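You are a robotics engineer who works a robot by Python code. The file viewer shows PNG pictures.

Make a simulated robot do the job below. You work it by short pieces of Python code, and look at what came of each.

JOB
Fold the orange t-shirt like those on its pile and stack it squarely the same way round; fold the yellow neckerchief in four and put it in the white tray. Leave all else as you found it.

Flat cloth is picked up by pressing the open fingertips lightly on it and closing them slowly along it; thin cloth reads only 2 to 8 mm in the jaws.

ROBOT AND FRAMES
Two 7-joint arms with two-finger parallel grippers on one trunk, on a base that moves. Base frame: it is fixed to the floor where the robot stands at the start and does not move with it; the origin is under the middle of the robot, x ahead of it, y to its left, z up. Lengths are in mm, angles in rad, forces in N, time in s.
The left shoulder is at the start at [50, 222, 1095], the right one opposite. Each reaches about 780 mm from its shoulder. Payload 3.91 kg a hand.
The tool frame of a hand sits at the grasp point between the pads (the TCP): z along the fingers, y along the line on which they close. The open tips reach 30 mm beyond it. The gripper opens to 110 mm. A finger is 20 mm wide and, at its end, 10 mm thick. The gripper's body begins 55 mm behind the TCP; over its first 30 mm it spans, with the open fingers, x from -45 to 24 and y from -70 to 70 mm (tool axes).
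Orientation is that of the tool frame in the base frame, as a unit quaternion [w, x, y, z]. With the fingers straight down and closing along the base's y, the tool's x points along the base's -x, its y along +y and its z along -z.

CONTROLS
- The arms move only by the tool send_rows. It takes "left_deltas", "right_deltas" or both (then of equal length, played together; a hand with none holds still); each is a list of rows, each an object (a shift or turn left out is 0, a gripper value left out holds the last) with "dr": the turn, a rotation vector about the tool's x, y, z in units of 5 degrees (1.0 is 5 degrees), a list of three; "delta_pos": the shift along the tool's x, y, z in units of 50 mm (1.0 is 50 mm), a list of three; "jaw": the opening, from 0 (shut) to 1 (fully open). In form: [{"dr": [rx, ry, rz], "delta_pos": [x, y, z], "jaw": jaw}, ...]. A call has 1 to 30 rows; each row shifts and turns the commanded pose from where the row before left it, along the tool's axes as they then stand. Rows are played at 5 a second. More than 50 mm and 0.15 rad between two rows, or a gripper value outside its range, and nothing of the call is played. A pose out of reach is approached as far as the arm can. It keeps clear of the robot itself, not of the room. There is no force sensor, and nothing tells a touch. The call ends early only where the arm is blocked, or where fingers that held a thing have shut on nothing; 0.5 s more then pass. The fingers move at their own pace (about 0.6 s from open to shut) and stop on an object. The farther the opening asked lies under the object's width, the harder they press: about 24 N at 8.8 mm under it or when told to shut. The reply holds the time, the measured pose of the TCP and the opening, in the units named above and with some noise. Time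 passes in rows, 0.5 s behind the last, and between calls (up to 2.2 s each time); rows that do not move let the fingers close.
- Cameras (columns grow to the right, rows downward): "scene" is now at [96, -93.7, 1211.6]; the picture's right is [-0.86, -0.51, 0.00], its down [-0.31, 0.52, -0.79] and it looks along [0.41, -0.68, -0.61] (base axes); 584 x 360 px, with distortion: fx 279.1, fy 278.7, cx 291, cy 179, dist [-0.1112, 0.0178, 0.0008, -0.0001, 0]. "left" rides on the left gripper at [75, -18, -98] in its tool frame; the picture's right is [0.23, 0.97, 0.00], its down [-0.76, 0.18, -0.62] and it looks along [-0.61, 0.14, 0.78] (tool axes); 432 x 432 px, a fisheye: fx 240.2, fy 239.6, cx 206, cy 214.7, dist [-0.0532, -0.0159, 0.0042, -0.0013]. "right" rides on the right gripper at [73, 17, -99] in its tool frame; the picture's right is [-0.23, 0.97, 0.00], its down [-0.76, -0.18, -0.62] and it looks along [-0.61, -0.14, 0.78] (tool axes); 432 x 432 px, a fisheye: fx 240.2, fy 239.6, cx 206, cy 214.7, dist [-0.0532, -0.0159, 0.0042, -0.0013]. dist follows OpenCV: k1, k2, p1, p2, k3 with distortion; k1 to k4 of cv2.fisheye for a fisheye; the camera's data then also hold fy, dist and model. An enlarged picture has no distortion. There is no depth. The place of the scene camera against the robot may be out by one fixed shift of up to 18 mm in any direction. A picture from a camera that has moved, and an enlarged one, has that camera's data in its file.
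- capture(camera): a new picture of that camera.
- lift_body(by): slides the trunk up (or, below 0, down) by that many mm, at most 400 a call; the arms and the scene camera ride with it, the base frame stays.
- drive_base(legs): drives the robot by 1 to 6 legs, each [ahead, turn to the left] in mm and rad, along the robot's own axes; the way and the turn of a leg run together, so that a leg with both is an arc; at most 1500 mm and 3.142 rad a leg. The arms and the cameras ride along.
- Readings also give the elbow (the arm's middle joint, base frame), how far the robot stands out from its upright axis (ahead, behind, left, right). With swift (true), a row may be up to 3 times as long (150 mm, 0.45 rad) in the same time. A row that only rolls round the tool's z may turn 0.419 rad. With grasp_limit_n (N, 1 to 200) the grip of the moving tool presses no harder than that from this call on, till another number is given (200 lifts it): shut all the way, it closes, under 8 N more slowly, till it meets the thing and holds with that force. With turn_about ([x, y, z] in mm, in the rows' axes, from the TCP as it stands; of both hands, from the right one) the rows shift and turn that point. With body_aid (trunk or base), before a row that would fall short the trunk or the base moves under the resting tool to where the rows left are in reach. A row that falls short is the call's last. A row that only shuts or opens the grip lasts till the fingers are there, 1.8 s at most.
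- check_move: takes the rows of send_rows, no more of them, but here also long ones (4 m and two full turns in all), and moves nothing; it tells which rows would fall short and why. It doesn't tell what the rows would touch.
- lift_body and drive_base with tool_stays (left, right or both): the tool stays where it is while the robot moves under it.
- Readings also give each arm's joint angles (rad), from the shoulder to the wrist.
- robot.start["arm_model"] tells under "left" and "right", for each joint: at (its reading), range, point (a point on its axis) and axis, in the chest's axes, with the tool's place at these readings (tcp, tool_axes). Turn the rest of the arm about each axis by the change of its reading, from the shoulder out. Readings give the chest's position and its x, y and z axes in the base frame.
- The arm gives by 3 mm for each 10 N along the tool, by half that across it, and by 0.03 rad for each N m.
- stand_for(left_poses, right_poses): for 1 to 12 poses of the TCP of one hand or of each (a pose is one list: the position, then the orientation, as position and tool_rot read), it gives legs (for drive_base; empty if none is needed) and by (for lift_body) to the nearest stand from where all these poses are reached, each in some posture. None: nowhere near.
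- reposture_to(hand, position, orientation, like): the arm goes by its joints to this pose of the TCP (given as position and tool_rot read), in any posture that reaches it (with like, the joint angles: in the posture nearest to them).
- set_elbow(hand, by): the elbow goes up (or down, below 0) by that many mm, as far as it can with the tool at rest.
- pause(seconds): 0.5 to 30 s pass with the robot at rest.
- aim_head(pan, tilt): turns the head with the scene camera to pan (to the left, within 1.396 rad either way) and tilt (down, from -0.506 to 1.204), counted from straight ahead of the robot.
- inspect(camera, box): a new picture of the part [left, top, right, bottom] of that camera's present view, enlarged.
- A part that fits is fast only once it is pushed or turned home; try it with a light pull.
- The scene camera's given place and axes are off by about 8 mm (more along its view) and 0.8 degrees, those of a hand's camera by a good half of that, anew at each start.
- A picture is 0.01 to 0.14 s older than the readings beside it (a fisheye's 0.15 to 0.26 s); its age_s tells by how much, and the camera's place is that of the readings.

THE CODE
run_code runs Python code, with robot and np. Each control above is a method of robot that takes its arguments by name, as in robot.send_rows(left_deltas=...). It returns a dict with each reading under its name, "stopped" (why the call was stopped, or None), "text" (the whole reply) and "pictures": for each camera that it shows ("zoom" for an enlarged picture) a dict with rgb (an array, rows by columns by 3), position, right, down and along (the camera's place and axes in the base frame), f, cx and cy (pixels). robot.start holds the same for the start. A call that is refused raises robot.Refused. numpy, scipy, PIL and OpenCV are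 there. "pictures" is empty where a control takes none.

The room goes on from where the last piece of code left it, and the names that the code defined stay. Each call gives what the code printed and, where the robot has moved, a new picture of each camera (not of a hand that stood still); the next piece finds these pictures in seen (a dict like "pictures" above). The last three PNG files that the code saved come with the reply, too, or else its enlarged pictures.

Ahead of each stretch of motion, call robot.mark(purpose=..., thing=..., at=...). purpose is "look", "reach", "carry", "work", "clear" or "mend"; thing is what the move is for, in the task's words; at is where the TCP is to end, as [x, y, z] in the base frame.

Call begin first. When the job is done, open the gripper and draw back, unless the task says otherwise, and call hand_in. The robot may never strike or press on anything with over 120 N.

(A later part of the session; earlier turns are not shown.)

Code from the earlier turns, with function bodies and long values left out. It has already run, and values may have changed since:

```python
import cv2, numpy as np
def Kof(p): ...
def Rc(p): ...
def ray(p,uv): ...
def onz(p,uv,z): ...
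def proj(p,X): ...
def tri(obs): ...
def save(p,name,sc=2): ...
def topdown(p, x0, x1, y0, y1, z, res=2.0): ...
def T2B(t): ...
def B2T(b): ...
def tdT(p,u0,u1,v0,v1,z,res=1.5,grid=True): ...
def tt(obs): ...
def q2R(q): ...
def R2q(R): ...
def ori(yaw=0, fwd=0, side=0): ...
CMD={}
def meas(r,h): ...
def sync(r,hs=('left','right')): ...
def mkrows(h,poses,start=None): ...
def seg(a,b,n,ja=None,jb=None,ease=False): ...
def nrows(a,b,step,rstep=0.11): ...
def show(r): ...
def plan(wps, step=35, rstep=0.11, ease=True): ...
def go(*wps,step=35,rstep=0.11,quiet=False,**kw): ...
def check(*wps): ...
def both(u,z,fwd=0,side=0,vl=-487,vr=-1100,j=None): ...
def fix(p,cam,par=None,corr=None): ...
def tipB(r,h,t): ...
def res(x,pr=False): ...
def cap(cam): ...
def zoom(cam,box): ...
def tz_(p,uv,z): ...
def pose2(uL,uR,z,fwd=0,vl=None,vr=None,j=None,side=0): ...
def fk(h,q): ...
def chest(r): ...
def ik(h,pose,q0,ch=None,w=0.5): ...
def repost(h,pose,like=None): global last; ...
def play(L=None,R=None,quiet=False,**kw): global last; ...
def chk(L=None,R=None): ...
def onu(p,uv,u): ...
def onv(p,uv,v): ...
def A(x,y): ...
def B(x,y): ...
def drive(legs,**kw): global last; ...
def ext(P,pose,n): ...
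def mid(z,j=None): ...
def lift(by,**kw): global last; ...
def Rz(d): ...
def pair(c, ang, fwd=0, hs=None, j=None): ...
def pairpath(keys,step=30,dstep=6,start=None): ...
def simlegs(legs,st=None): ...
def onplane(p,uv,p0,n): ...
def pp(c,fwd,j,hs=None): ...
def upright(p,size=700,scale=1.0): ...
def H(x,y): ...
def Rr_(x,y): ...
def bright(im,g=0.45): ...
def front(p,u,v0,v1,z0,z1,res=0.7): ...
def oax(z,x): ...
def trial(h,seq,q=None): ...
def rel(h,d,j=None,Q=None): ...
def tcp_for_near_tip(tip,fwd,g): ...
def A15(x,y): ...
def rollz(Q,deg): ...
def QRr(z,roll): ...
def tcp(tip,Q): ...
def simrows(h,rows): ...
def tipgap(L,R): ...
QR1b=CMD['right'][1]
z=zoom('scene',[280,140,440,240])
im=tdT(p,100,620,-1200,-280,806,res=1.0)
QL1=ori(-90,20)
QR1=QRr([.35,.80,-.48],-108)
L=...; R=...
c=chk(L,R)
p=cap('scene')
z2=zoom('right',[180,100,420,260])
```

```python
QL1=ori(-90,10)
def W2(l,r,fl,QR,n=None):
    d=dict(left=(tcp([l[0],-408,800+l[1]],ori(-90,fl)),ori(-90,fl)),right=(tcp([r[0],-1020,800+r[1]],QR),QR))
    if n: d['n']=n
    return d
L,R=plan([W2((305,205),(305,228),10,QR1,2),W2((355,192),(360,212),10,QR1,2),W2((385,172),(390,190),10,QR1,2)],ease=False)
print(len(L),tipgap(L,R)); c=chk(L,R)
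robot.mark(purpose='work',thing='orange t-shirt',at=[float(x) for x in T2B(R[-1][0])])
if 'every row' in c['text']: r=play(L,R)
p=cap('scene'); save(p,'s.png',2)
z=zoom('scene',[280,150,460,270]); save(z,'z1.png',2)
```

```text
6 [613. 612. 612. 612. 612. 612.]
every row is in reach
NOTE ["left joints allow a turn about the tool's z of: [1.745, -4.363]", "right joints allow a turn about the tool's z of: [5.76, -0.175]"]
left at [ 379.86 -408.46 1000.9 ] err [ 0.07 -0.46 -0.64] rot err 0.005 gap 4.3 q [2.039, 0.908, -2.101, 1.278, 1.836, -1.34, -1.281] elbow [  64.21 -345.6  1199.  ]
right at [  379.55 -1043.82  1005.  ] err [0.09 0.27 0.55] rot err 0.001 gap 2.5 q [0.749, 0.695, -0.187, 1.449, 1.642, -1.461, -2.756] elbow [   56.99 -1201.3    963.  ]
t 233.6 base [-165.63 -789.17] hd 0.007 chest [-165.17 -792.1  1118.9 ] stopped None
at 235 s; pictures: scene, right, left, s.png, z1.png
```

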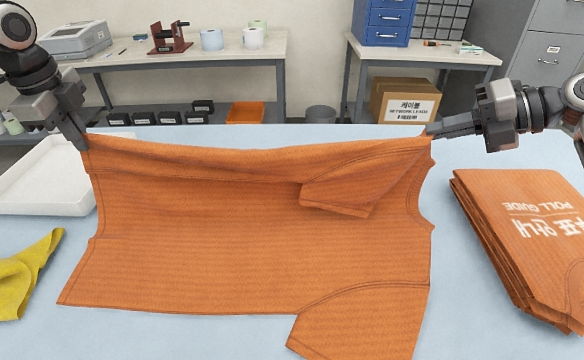

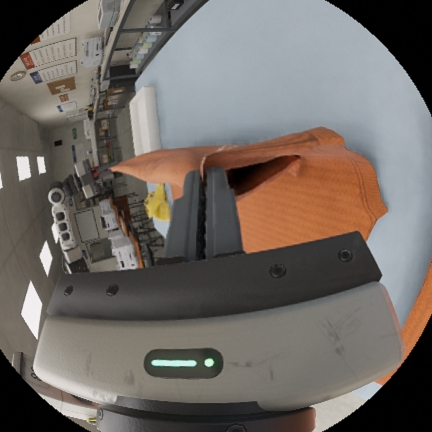

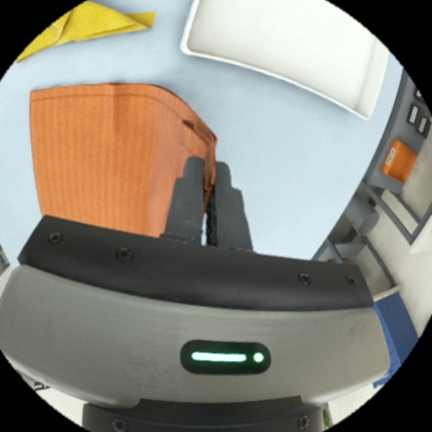

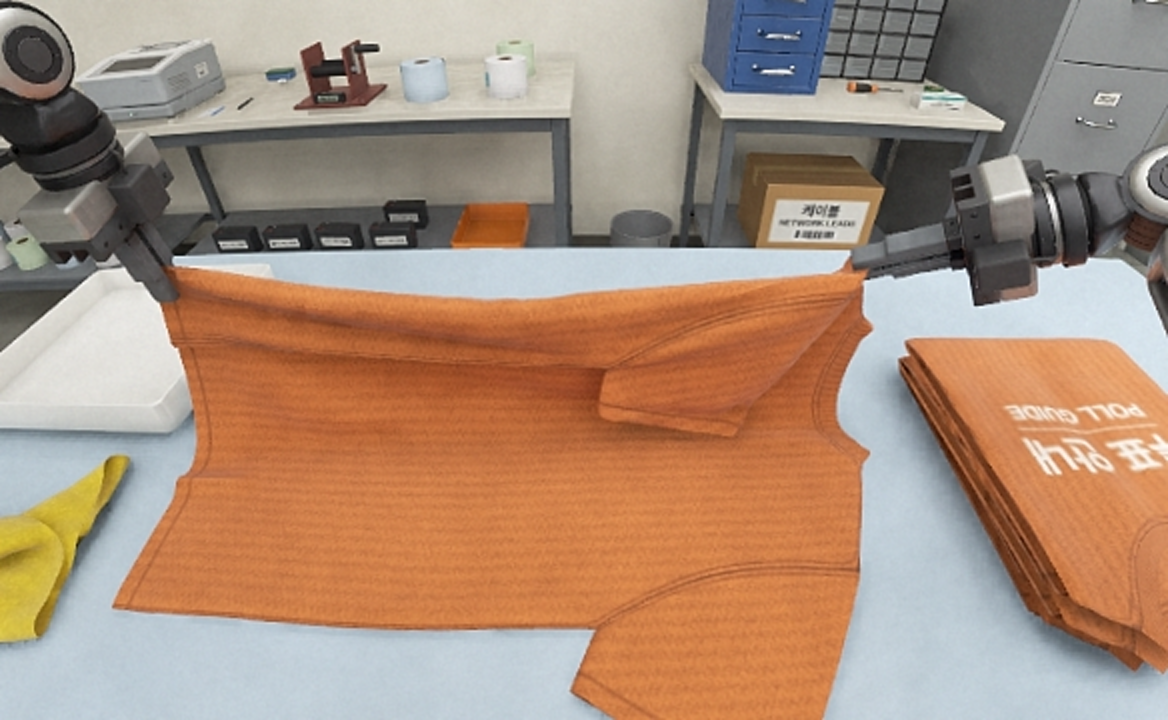

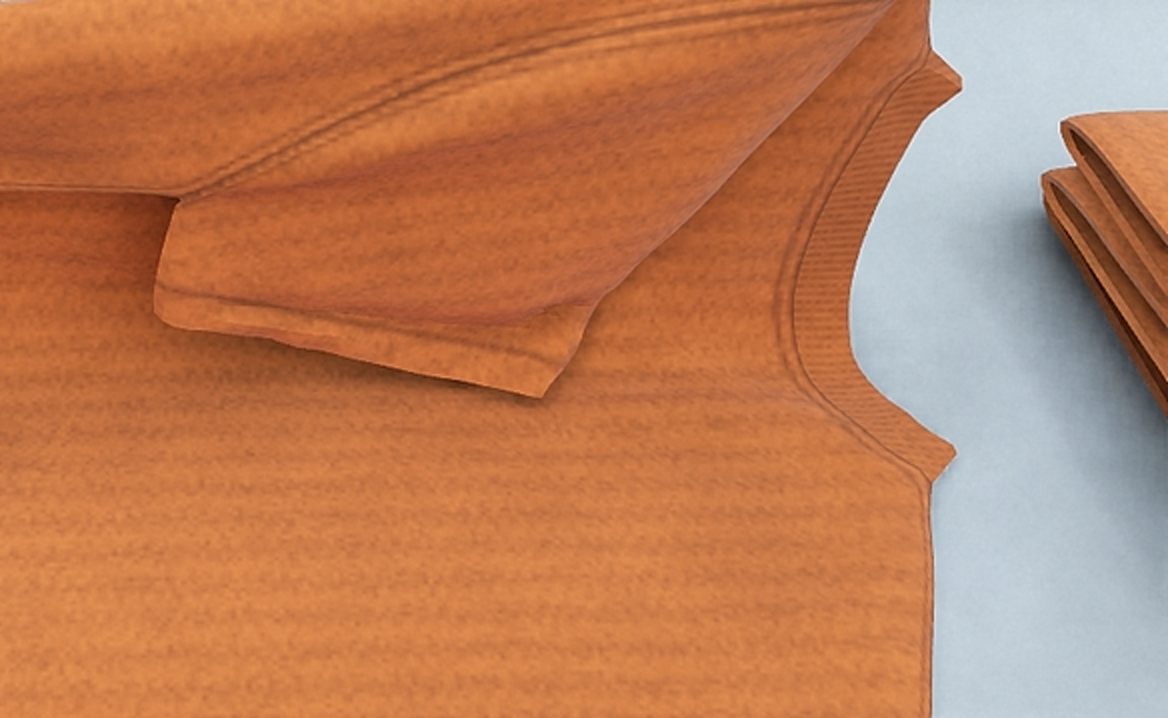

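```python
print('tip',tz_(p,(737/2,435/2),808))
QRm=QRr([.40,.66,-.63],-106); QR2=QRr([.42,.54,-.73],-104)
L,R=plan([W2((415,145),(425,165),12,QR1,2),W2((462,93),(480,113),17,QRm,3),W2((495,45),(528,60),22,QR2,3),W2((505,14),(526,26),22,QR2,3)],ease=False)
print(len(L),tipgap(L,R)); c=chk(L,R)
robot.mark(purpose='work',thing='orange t-shirt',at=[float(x) for x in T2B(R[-1][0])])
if 'every row' in c['text']: r=play(L,R)
p=cap('scene'); save(p,'s.png',2)
z=zoom('scene',[270,140,450,250]); save(z,'z1.png',2)
z2=zoom('scene',[100,130,300,250]); save(z2,'z2.png',2)
```

```text
tip [[ 357.65 -941.74  808.  ]]
11 [612. 612. 612. 612. 613. 613. 613. 613. 613. 613. 612.]
every row is in reach
NOTE ["left joints allow a turn about the tool's z of: [1.396, -4.712]", "right joints allow a turn about the tool's z of: [5.934, 0.0]"]
left at [ 493.76 -407.78  842.3 ] err [-0.    0.22  0.48] rot err 0.001 gap 4.3 q [1.503, 0.565, -1.958, 0.607, 1.892, -0.901, -1.566] elbow [ 144.56 -425.36 1094.  ]
right at [  513.04 -1035.86   847.8 ] err [-0.36  0.34 -0.09] rot err 0.005 gap 2.5 q [1.112, 0.337, -0.476, 0.496, 1.243, -1.173, -2.951] elbow [  147.48 -1104.07  1009.  ]
t 238.0 base [-165.63 -789.17] hd 0.007 chest [-165.08 -792.06 1119.1 ] stopped None
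at 238 s; pictures: scene, right, left, s.png, z1.png, z2.png
```

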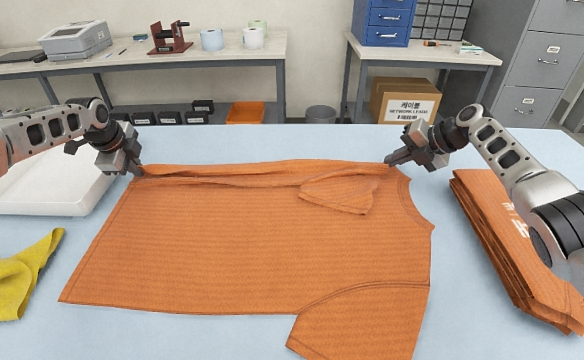

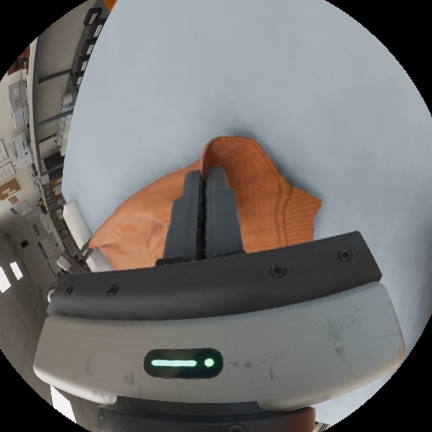

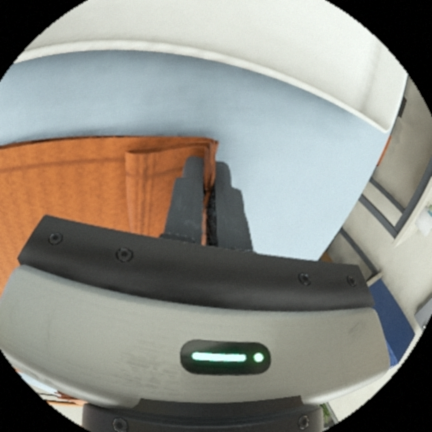

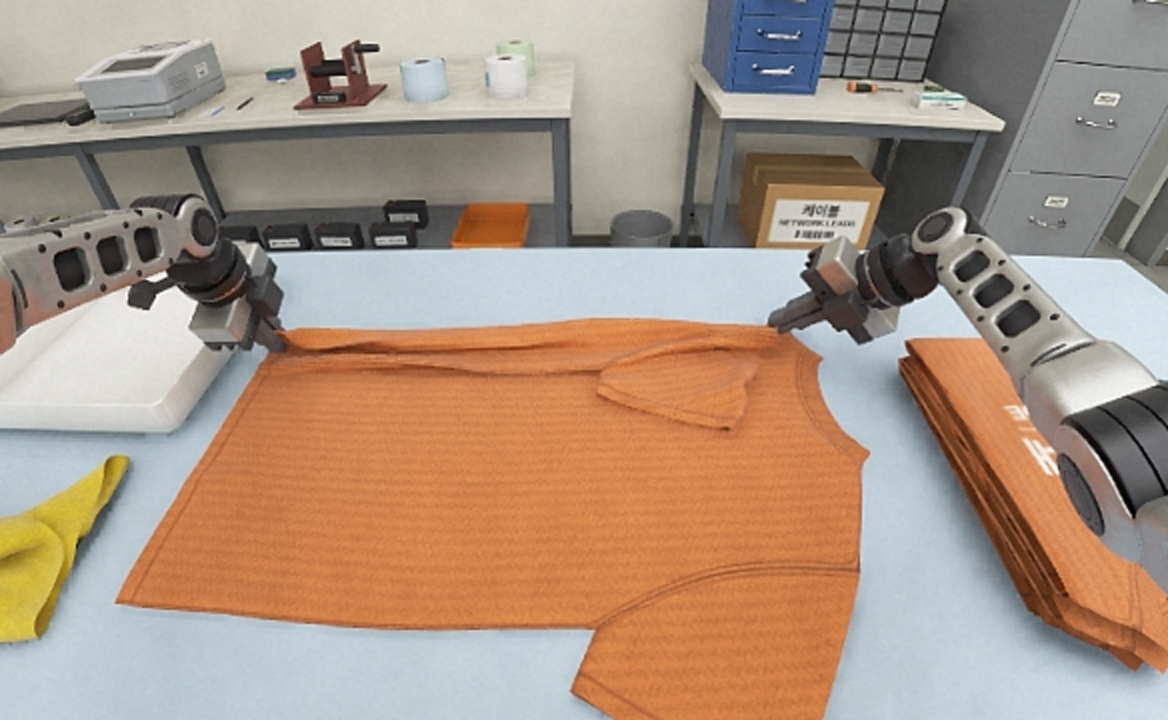

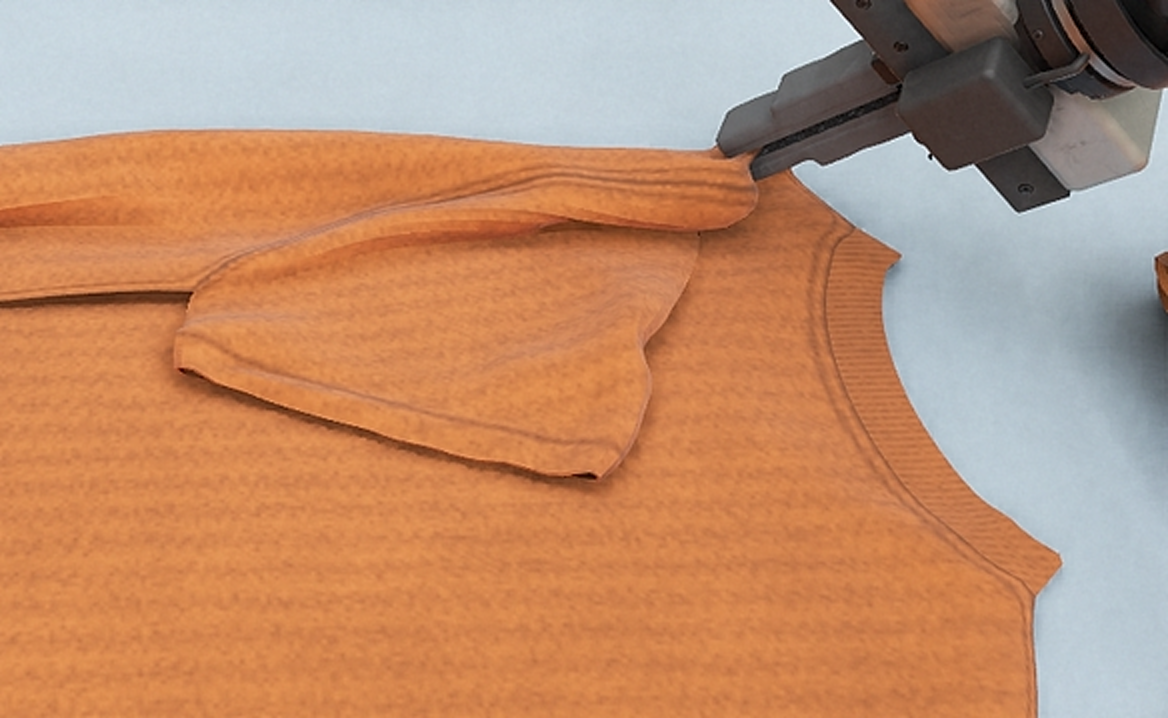

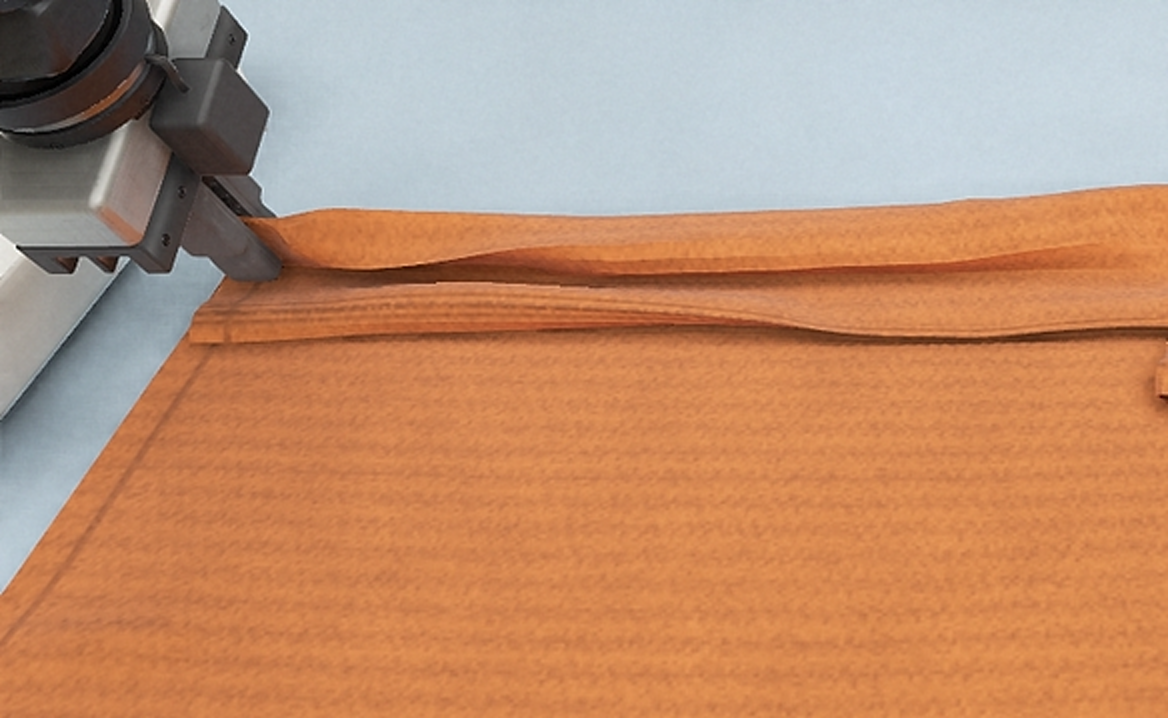

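```python
zz=zoom('scene',[100,120,460,340])
im=tdT(zz,130,640,-1150,-330,812,res=0.8); save(im,'t.png',1)
pr=cap('right'); pl=cap('left')
for k,(x,y) in {'collar far':(821,358),'collar near':(869,453),'hem near':(115,603),'far edge a':(620,319),'far edge b':(440,330),'far edge c':(310,329)}.items():
    print(k,np.round(tz_(p,(x/2,y/2),804)),np.round(tz_(p,(x/2,y/2),818)))
print('collar far (right cam)',tz_(pr,(322,199),803), 'fold at shoulder',tz_(pr,(240,137),812), tz_(pr,(258,141),805))
z3=zoom('right',[80,110,340,280]); save(z3,'z3.png',2)
```

```text
collar far [[  484. -1072.   804.]] [[  468. -1063.   818.]]
collar near [[  334. -1074.   804.]] [[  322. -1065.   818.]]
hem near [[ 167. -393.  804.]] [[ 161. -406.  818.]]
far edge a [[ 565. -833.  804.]] [[ 546. -831.  818.]]
far edge b [[ 544. -602.  804.]] [[ 525. -608.  818.]]
far edge c [[ 549. -425.  804.]] [[ 530. -437.  818.]]
collar far (right cam) [[  491.68 -1077.83   803.  ]] fold at shoulder [[  541.59 -1048.61   812.  ]] [[  535.2  -1053.97   805.  ]]
at 238 s; pictures: t.png, z3.png
```

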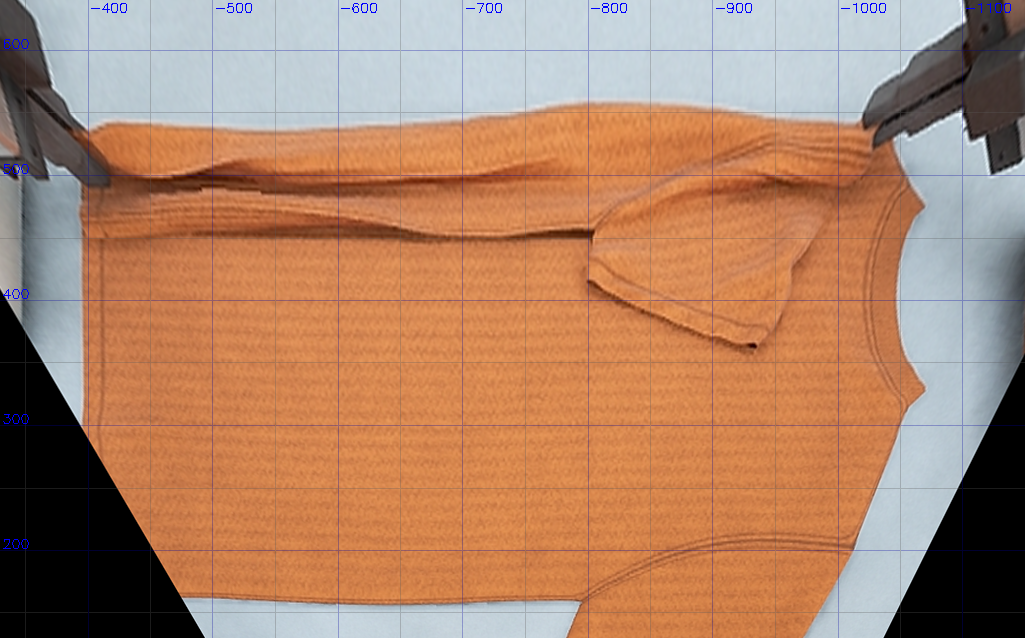

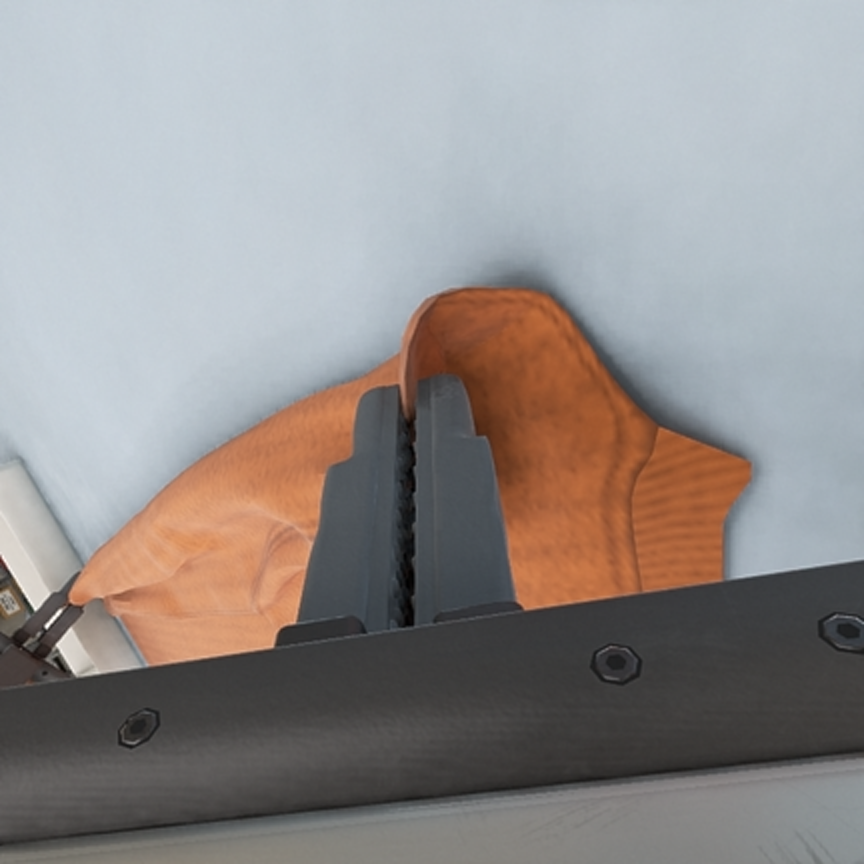

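```python
QRc=CMD['right'][1]
for zc in (1119,1200):
    print(zc)
    trial('right',[('up',(-165,-792,zc),[400,-1000,930],ori(110,20)),('pinch',(-165,-792,zc),[72,-903,829],ori(90,0)),
      ('top',(-165,-792,zc),[273,-903,1000],ori(90,0)),
      ('fold',(-165,-792,zc),[450,-903,850],ori(90,10)),
      ('rot0',(-165,-792,zc),[412,-920,836],ori(90,0)),
      ('rot1',(-165,-792,zc),[440,-830,836],ori(180,20))])
    trial('left',[('pinch',(-165,-792,zc),[190,-412,829],ori(-90,0)),
      ('fold',(-165,-792,zc),[335,-412,845],ori(-90,-15)),
      ('rot0',(-165,-792,zc),[412,-560,836],ori(-90,0)),
      ('rot1',(-165,-792,zc),[80,-830,836],ori(0,0))])
print(robot.start['arm_model']['right'])
```

```text
1119
  right up [ 0.95  0.45 -0.6   1.53  0.68 -1.81 -1.39] err 0 [  117. -1133.   974.]
  right pinch [ 0.59  0.6  -1.1   2.44  0.89 -2.   -0.08] err 0 [   34. -1168.   911.]
  right top [ 1.37  0.49 -1.07  1.73  1.44 -2.   -0.4 ] err 0 [  153. -1138.  1073.]
  right fold [ 1.29  0.2  -1.25  0.85  1.09 -1.43 -0.95] err 0 [  171. -1053.  1043.]
  right rot0 [ 1.25  0.25 -1.24  0.91  1.18 -1.57 -0.96] err 0 [  165. -1070.  1034.]
  right rot1 [ 1.32  0.13 -1.48  0.99  1.06 -1.26 -2.22] err 0 [  174. -1034.  1046.]
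  left pinch [ 1.84  1.38 -2.22  1.97  1.46 -1.2  -0.98] err 0 [ -44. -280. 1126.]
  left fold [ 1.64  0.75 -2.08  1.02  1.92 -1.47 -1.39] err 0 [ 114. -379. 1125.]
  left rot0 [ 1.61  0.46 -2.03  0.98  1.86 -1.22 -1.1 ] err 0 [ 160. -454. 1119.]
  left rot1 [ 1.72 -0.01 -2.01  2.05  1.5  -1.12  2.05] err 0 [ 180. -591. 1154.]
1200
  right up [ 0.8   0.44 -0.61  1.48  0.6  -1.63 -1.42] err 0 [   93. -1129.  1020.]
  right pinch [ 0.05  0.42 -0.79  2.27  0.36 -1.97 -0.6 ] err 0 [  -88. -1123.   924.]
  right top [ 1.07  0.45 -0.95  1.76  1.16 -2.   -0.49] err 0 [  132. -1129.  1078.]
  right fold [ 1.13  0.09 -1.11  0.65  0.89 -1.31 -1.06] err 0 [  158. -1023.  1081.]
  right rot0 [ 1.09  0.14 -1.09  0.71  0.97 -1.45 -1.08] err 0 [  153. -1039.  1071.]
  right rot1 [ 1.13  0.05 -1.38  0.8   0.88 -1.13 -2.31] err 0 [  157. -1008.  1077.]
  left pinch [ 1.64  1.25 -2.3   1.83  1.4  -0.93 -0.94] err 0 [  -6. -292. 1195.]
  left fold [ 1.45  0.66 -2.09  0.84  1.95 -1.33 -1.47] err 0 [ 128. -401. 1160.]
  left rot0 [ 1.43  0.37 -2.06  0.8   1.87 -1.1  -1.18] err 0 [ 165. -479. 1152.]
  left rot1 [ 1.42  0.   -2.07  1.92  1.24 -1.16  2.03] err 0 [ 178. -586. 1146.]
{'at': [0.28711, 2.26771, -0.29252, 2.24048, 2.15478, -1.22749, 0.36059], 'range': [[-1.15192, 2.96706], [-0.40143, 2.56563], [-2.56563, 2.56563], [0.03491, 2.51327], [-2.86234, 2.86234], [-2.00713, 2.00713], [-3.00197, 3.00197]], 'point': [[50.0, -157.8, 0.0], [50.0, -222.2, 0.0], [33.8, -290.7, 55.0], [15.5, -454.1, 184.4], [106.1, -438.0, 163.8], [278.8, -373.2, 98.0], [278.9, -373.2, 43.0]], 'axis': [[0.0, -1.0, 0.0], [-0.9591, 0.0, -0.2831], [-0.1817, -0.7668, 0.6157], [0.0687, 0.6146, 0.7858], [0.8818, 0.3309, -0.336], [0.3513, -0.9363, 0.0], [0.0006, 0.0002, -1.0]], 'slides': [False, False, False, False, False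, False, False], 'tcp': [279.0, -373.1, -92.0], 'tool_axes': [[-1.0, 0.0016, -0.0006], [0.0016, 1.0, 0.0002], [0.0006, 0.0002, -1.0]]}
at 238 s; pictures: none, as the robot has not moved
```

```python
QR2=CMD['right'][1]
def T_(tip,Q,j=None): 
    return (tcp(tip,Q),Q) if j is None else (tcp(tip,Q),Q,j)
wps=[dict(left=T_([508,-408,814],ori(-90,22),0.0),right=T_([534,-1020,822],QR2,0.0),n=1),
     dict(left=T_([516,-408,818],ori(-90,24),0.2),right=T_([534,-1020,822],QR2,0.14),n=2),
     dict(left=T_([540,-408,828],ori(-90,31),0.24),right=T_([532,-1046,834],QR2,0.14),n=2),
     dict(left=T_([548,-408,862],ori(-90,33),0.24),right=T_([520,-1056,862],QR2,0.2),n=2)]
L,R=plan(wps,ease=False); c=chk(L,R)
robot.mark(purpose='clear',thing='orange t-shirt',at=[float(x) for x in T2B(R[-1][0])])
if 'every row' in c['text']: r=play(L,R)
p=cap('scene'); 
zz=zoom('scene',[100,120,460,340]); save(zz,'s.png',2)
im=tdT(zz,130,640,-1150,-330,812,res=0.8); save(im,'t.png',1)
```

```text
right hand would fall short: row 4 (row 4: joint 7 at its end (1 is at the shoulder); short by 15.0 mm and 0.0 rad; another posture of the arm reaches the last pose; with body_aid the robot looks for a place from which the rows are in reach)
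at 238 s; pictures: scene, s.png, t.png
```

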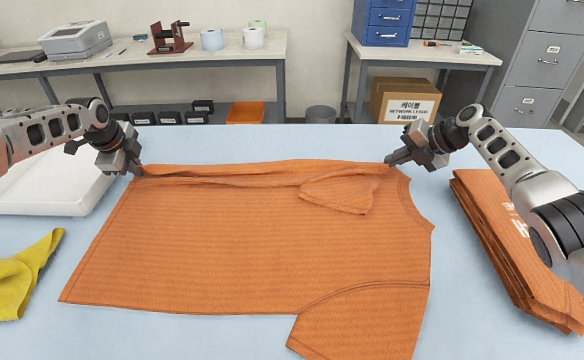

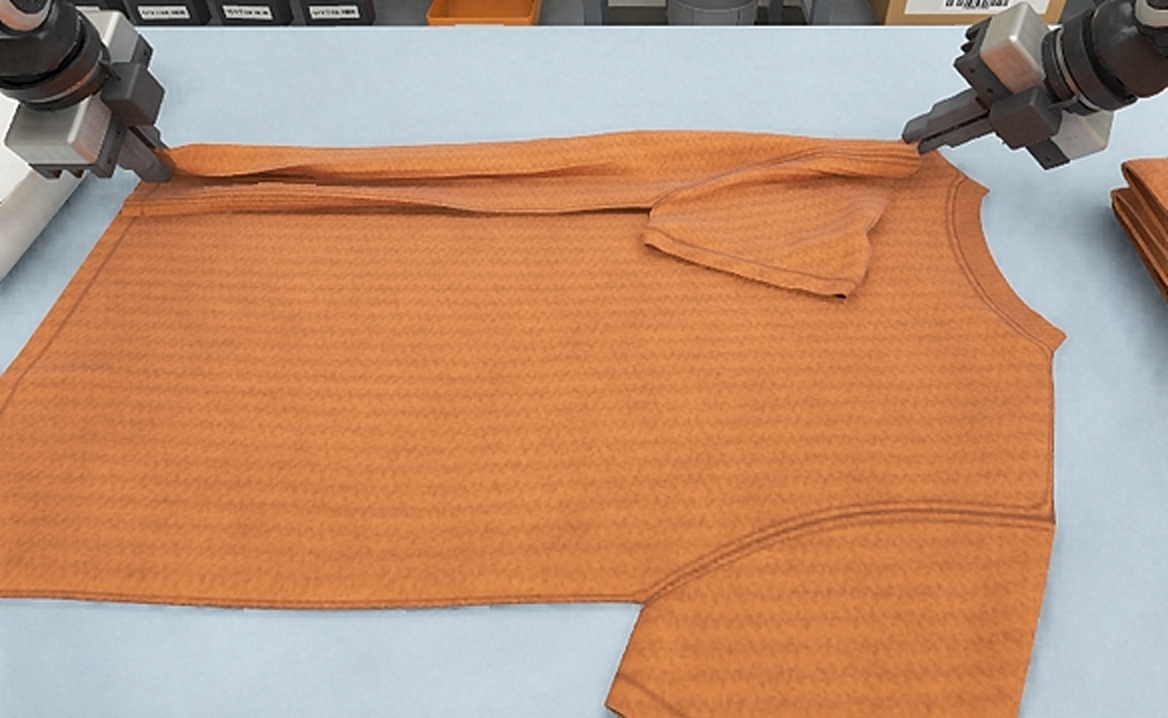

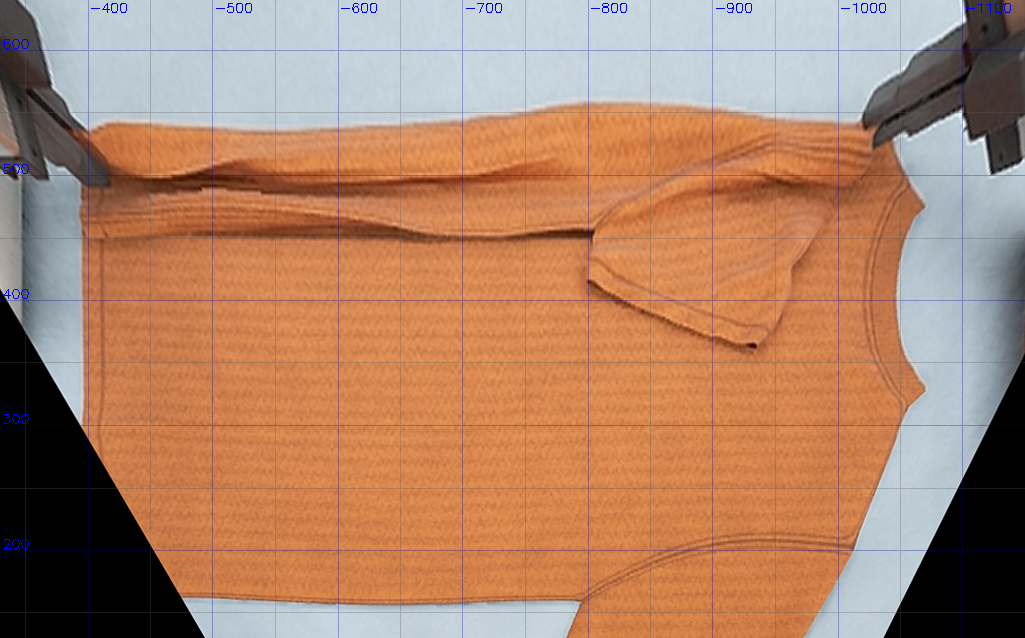

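```python
Qa=QRr([.46,.53,-.71],-99); Qb=QRr([.48,.52,-.70],-90); Qc=QRr([.46,.48,-.75],-78); Qd=QRr([.42,.42,-.80],-66)
wps=[dict(left=T_([508,-408,814],ori(-90,22),0.0),right=T_([534,-1020,822],Qa,0.0),n=1),
     dict(left=T_([516,-408,818],ori(-90,24),0.2),right=T_([534,-1020,822],Qb,0.14),n=2),
     dict(left=T_([540,-408,828],ori(-90,31),0.24),right=T_([530,-1046,834],Qc,0.14),n=2),
     dict(left=T_([548,-408,862],ori(-90,33),0.24),right=T_([515,-1056,862],Qd,0.2),n=2)]
L,R=plan(wps,ease=False); c=chk(L,R)
if 'every row' in c['text']:
    robot.mark(purpose='clear',thing='orange t-shirt',at=[float(x) for x in T2B(R[-1][0])])
    r=play(L,R)
    p=cap('scene'); 
    zz=zoom('scene',[100,120,460,340]); save(zz,'s.png',2)
    im=tdT(zz,130,640,-1150,-330,812,res=0.8); save(im,'t.png',1)
```

```text
every row is in reach
NOTE ["left joints allow a turn about the tool's z of: [1.396, -4.712]", "right joints allow a turn about the tool's z of: [5.236, -1.047]"]
left at [ 531.49 -408.07  887.3 ] err [-0.17 -0.07  0.14] rot err 0.004 gap 27.4 q [1.562, 0.56, -1.988, 0.6, 1.925, -0.754, -1.578] elbow [ 146.2  -426.88 1108.  ]
right at [  502.07 -1069.07   885.4 ] err [-0.29 -0.43 -0.69] rot err 0.010 gap 22.0 q [1.089, 0.436, -0.489, 0.75, 1.094, -1.293, -1.981] elbow [  136.18 -1130.78  1008.  ]
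t 240.0 base [-165.63 -789.17] hd 0.007 chest [-164.98 -792.02 1118.9 ] stopped None
at 240 s; pictures: scene, right, left, s.png, t.png
```

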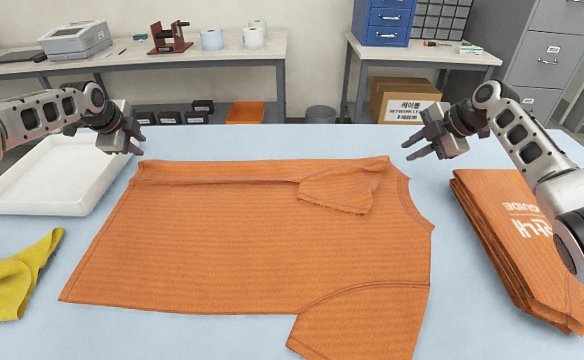

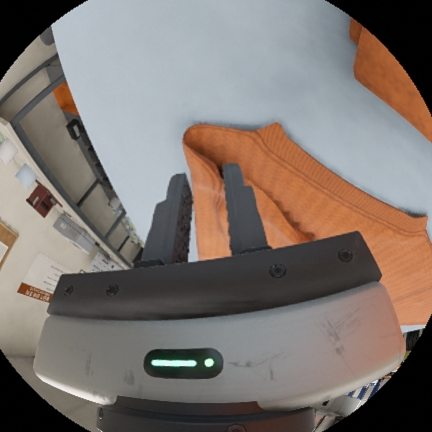

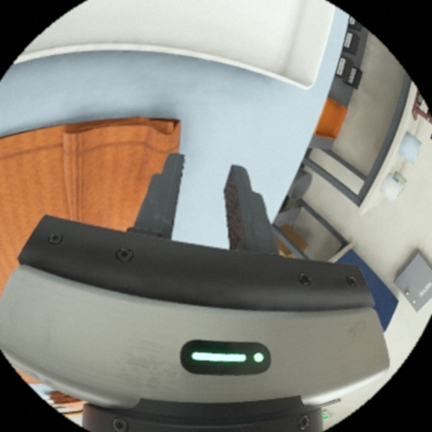

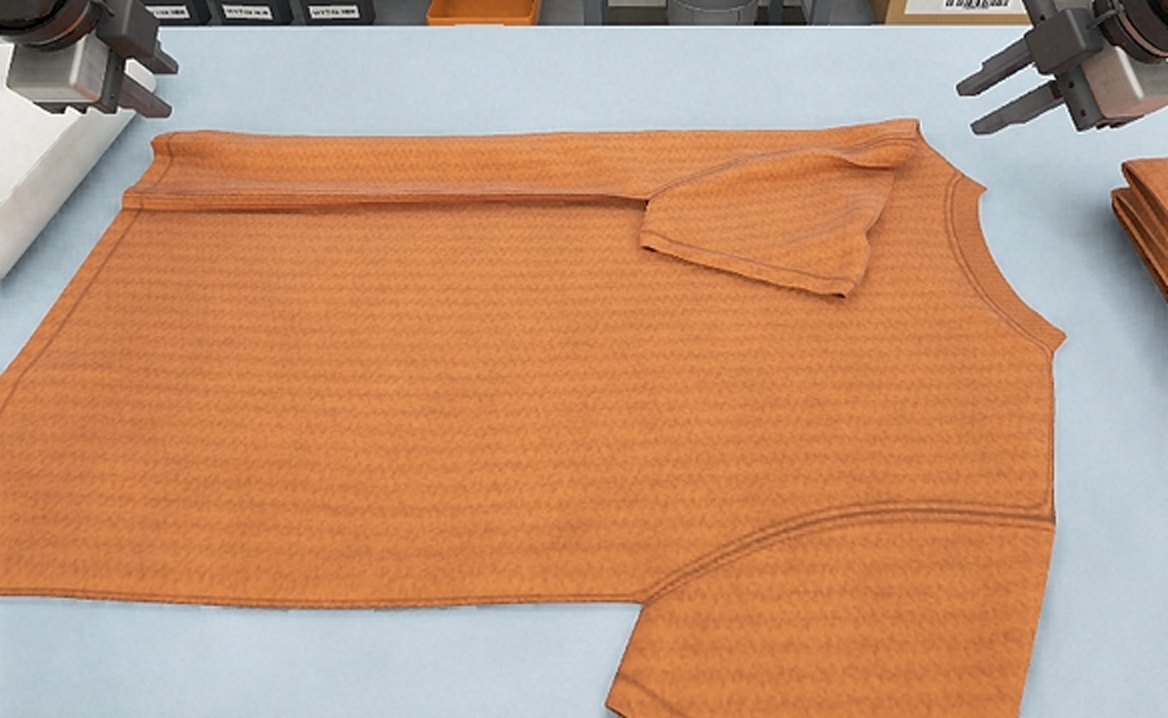

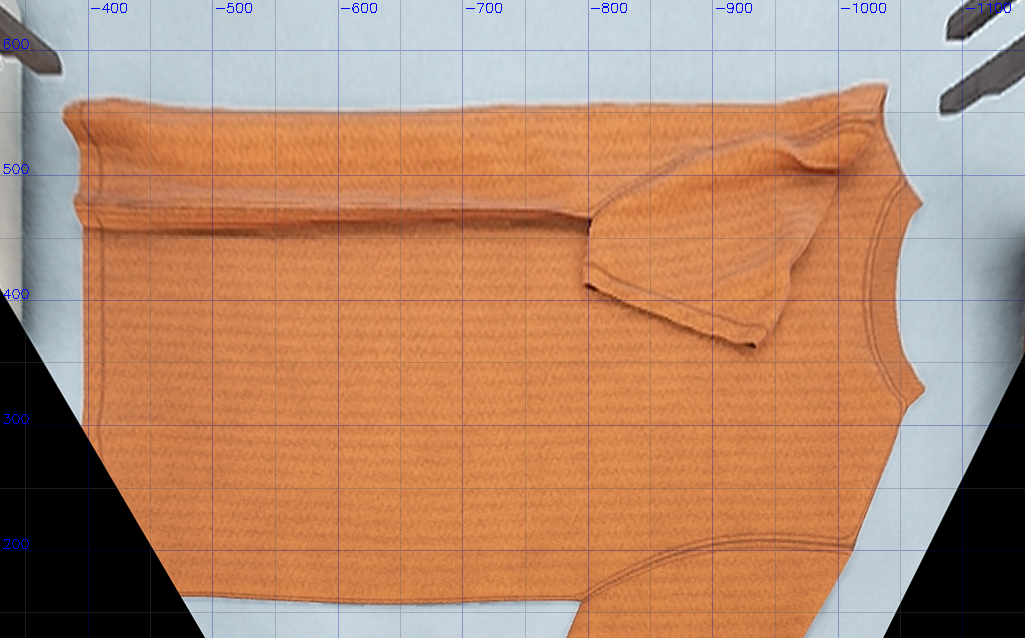

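```python
robot.mark(purpose='reach',thing='orange t-shirt',at=[float(x) for x in T2B(np.array([70,-903,870.]))])
r=lift(80)
L,R=plan([dict(left=([190,-413,880],ori(-90,0),0.40),right=([70,-903,880],ori(90,0),0.40))],step=42,rstep=0.13)
print(len(L)); c=chk(L,R)
if 'every row' in c['text']:
    r=play(L,R)
    pr=cap('right'); pl=cap('left')
    im=tdT(pr,-20,220,-1040,-760,803,res=0.5); save(im,'tr.png',1)
    im=tdT(pl,100,340,-540,-280,803,res=0.5); save(im,'tl.png',1)
```

```text
left at [ 531.56 -408.26  966.  ] err [0. 0. 0.] rot err 0.000 gap 27.4 q [1.559, 0.559, -1.984, 0.597, 1.925, -0.754, -1.58] elbow [ 146.55 -427.81 1187.  ]
right at [  501.83 -1068.73   964.3 ] err [0. 0. 0.] rot err 0.000 gap 22.0 q [1.094, 0.449, -0.531, 0.752, 1.134, -1.278, -1.977] elbow [  135.37 -1134.3   1089.  ]
t 241.6 base [-165.63 -789.17] hd 0.007 chest [-164.85 -792.08 1198.9 ] stopped None
12
every row is in reach
NOTE ["left joints allow a turn about the tool's z of: [1.92, -3.84]", "right joints allow a turn about the tool's z of: [3.142, -3.665]"]
left at [ 189.83 -413.61  881.  ] err [-0.17 -0.61  1.  ] rot err 0.008 gap 42.4 q [1.702, 1.353, -2.169, 1.937, 1.41, -1.122, -0.955] elbow [ -34.13 -283.32 1199.  ]
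right at [  71.72 -902.01  880.6 ] err [1.72 0.99 0.6 ] rot err 0.008 gap 43.0 q [0.642, 0.663, -1.257, 2.393, 0.841, -1.838, -0.066] elbow [   37.86 -1181.8   1006.  ]
t 245.0 base [-165.63 -789.17] hd 0.007 chest [-165.08 -792.06 1199.3 ] stopped None
at 245 s; pictures: scene, right, left, tr.png, tl.png
```

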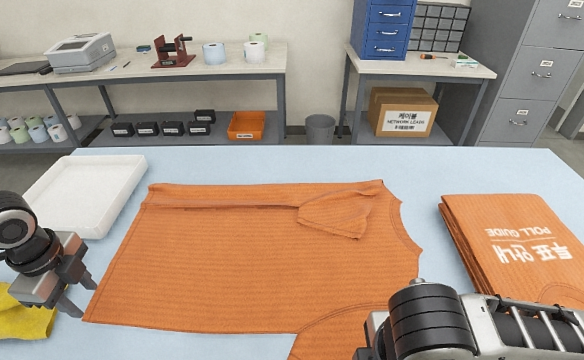

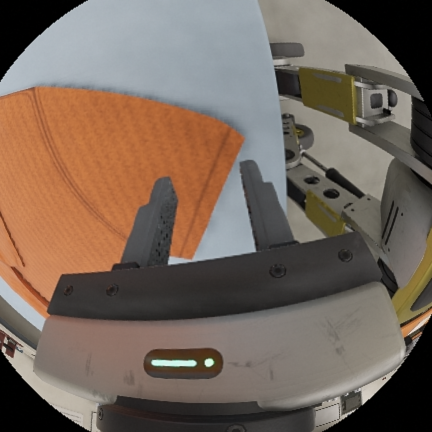

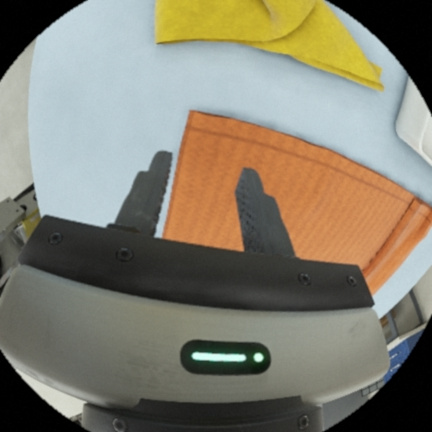

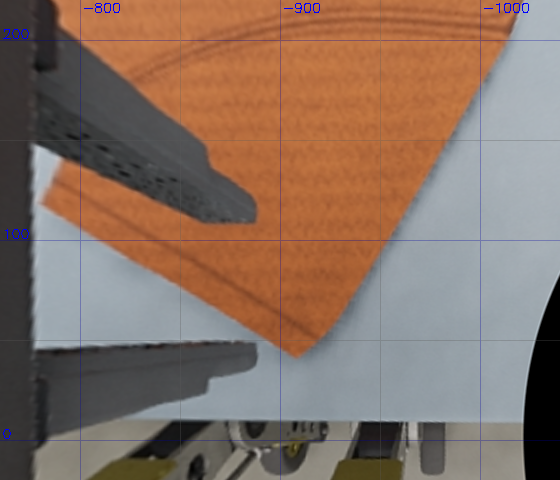

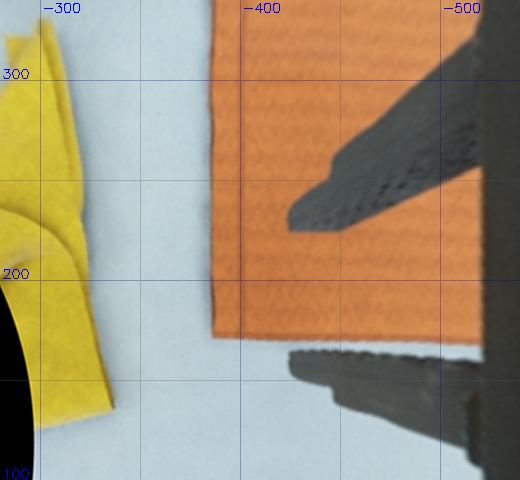

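```python
QLv=ori(-90,0); QRv=ori(90,0)
wps=[dict(left=([197,-405,842],QLv,0.335),right=([79,-906,842],QRv,0.39),n=2),
     dict(left=([197,-405,829.3],QLv,0.335),right=([79,-906,829.3],QRv,0.39),n=2),
     dict(left=([197,-405,829.3],QLv,0.335),right=([79,-906,829.3],QRv,0.39),n=1),
     dict(left=([213,-405,829.6],QLv,0.0),right=([98,-906,829.6],QRv,0.0),n=7),
     dict(left=([213,-405,829.6],QLv,0.0),right=([98,-906,829.6],QRv,0.0),n=1)]
L,R=plan(wps,ease=False); c=chk(L,R)
print([x[2] for x in L])
if 'every row' in c['text']:
    robot.mark(purpose='reach',thing='orange t-shirt',at=[float(x) for x in T2B(R[-1][0])])
    r=play(L,R)
    z=zoom('right',[130,90,290,250]); save(z,'z1.png',1)
    z=zoom('left',[130,90,290,250]); save(z,'z2.png',1)
```

```text
every row is in reach
[0.36750000000000005, 0.335, 0.335, 0.335, 0.335, 0.28714285714285714, 0.23928571428571432, 0.19142857142857145, 0.1435714285714286, 0.09571428571428572, 0.047857142857142876, 0.0, 0.0]
NOTE ["left joints allow a turn about the tool's z of: [1.92, -4.014]", "right joints allow a turn about the tool's z of: [3.665, -3.491]"]
left at [ 213.04 -406.02  832.4 ] err [ 0.04 -1.02  2.8 ] rot err 0.007 gap 6.2 q [1.557, 1.22, -2.169, 1.745, 1.438, -0.967, -1.0] elbow [   2.77 -296.11 1186.  ]
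right at [  98.61 -904.15  832.3 ] err [0.61 1.85 2.7 ] rot err 0.004 gap 3.6 q [0.614, 0.672, -1.292, 2.21, 0.775, -1.686, -0.192] elbow [   31.32 -1184.27  1002.  ]
t 247.8 base [-165.63 -789.17] hd 0.007 chest [-165.88 -792.47 1199.3 ] stopped None
at 248 s; pictures: scene, right, left, z1.png, z2.png
```

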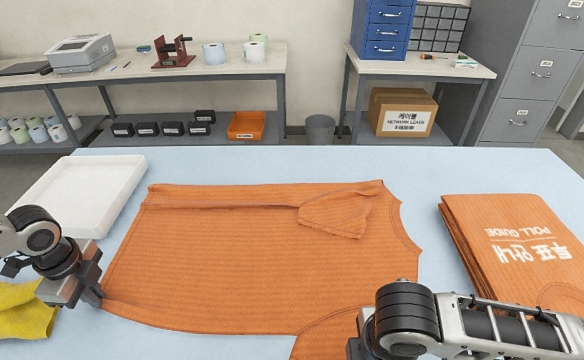

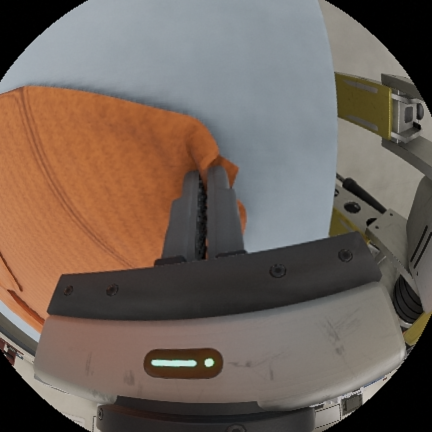

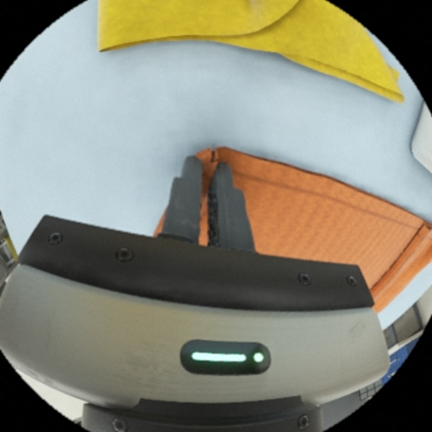

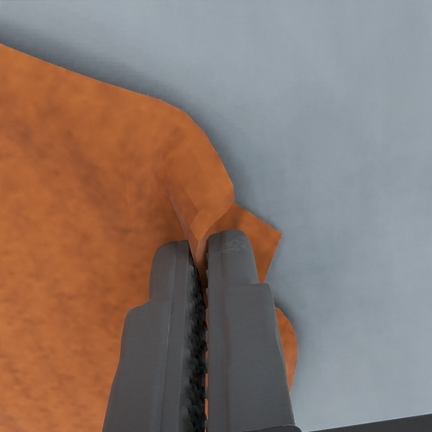

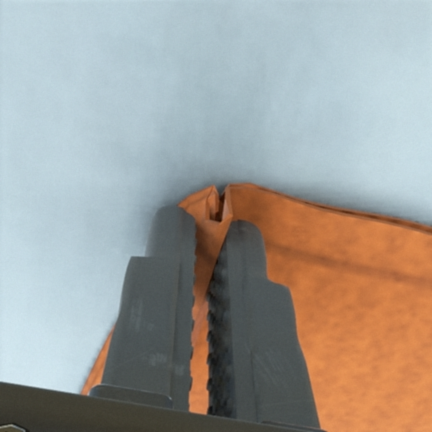

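```python
def W3(l,r,fl,fr,n,vl=-405,vr=-906):
    return dict(left=T_([l[0],vl,800+l[1]],ori(-90,fl)),right=T_([r[0],vr,800+r[1]],ori(90,fr)),n=n)
wps=[W3((222,18),(123,45),0,0,2),W3((240,38),(173,100),0,3,3),W3((260,54),(233,148),0,7,3),W3((277,60),(283,163),-3,10,2),
     W3((295,48),(343,114),-7,10,3),W3((313,32),(398,64),-11,10,3),W3((324,22),(433,32),-14,10,2),W3((327,16),(441,20),-15,10,2)]
L,R=plan(wps,ease=False); c=chk(L,R)
if 'every row' in c['text']:
    robot.mark(purpose='work',thing='orange t-shirt',at=[float(x) for x in T2B(R[-1][0])])
    r=play(L,R)
    p=cap('scene'); 
    zz=zoom('scene',[100,140,460,360]); save(zz,'s.png',2)
    im=tdT(zz,180,640,-1150,-330,812,res=0.8); save(im,'t.png',1)
```

```text
every row is in reach
NOTE ["left joints allow a turn about the tool's z of: [1.571, -4.538]", "right joints allow a turn about the tool's z of: [4.189, -2.094]"]
left at [ 334.51 -405.27  846.  ] err [-0.26 -0.27  1.02] rot err 0.008 gap 6.0 q [1.414, 0.686, -1.99, 0.838, 1.873, -1.36, -1.466] elbow [ 122.49 -395.21 1154.  ]
right at [ 436.67 -905.21  850.2 ] err [0.88 0.79 0.66] rot err 0.004 gap 3.6 q [1.148, 0.183, -1.269, 0.81, 1.019, -1.292, -0.955] elbow [  158.01 -1049.86  1084.  ]
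t 252.3 base [-165.63 -789.17] hd 0.007 chest [-165.26 -792.13 1199.9 ] stopped None
at 252 s; pictures: scene, right, left, s.png, t.png
```

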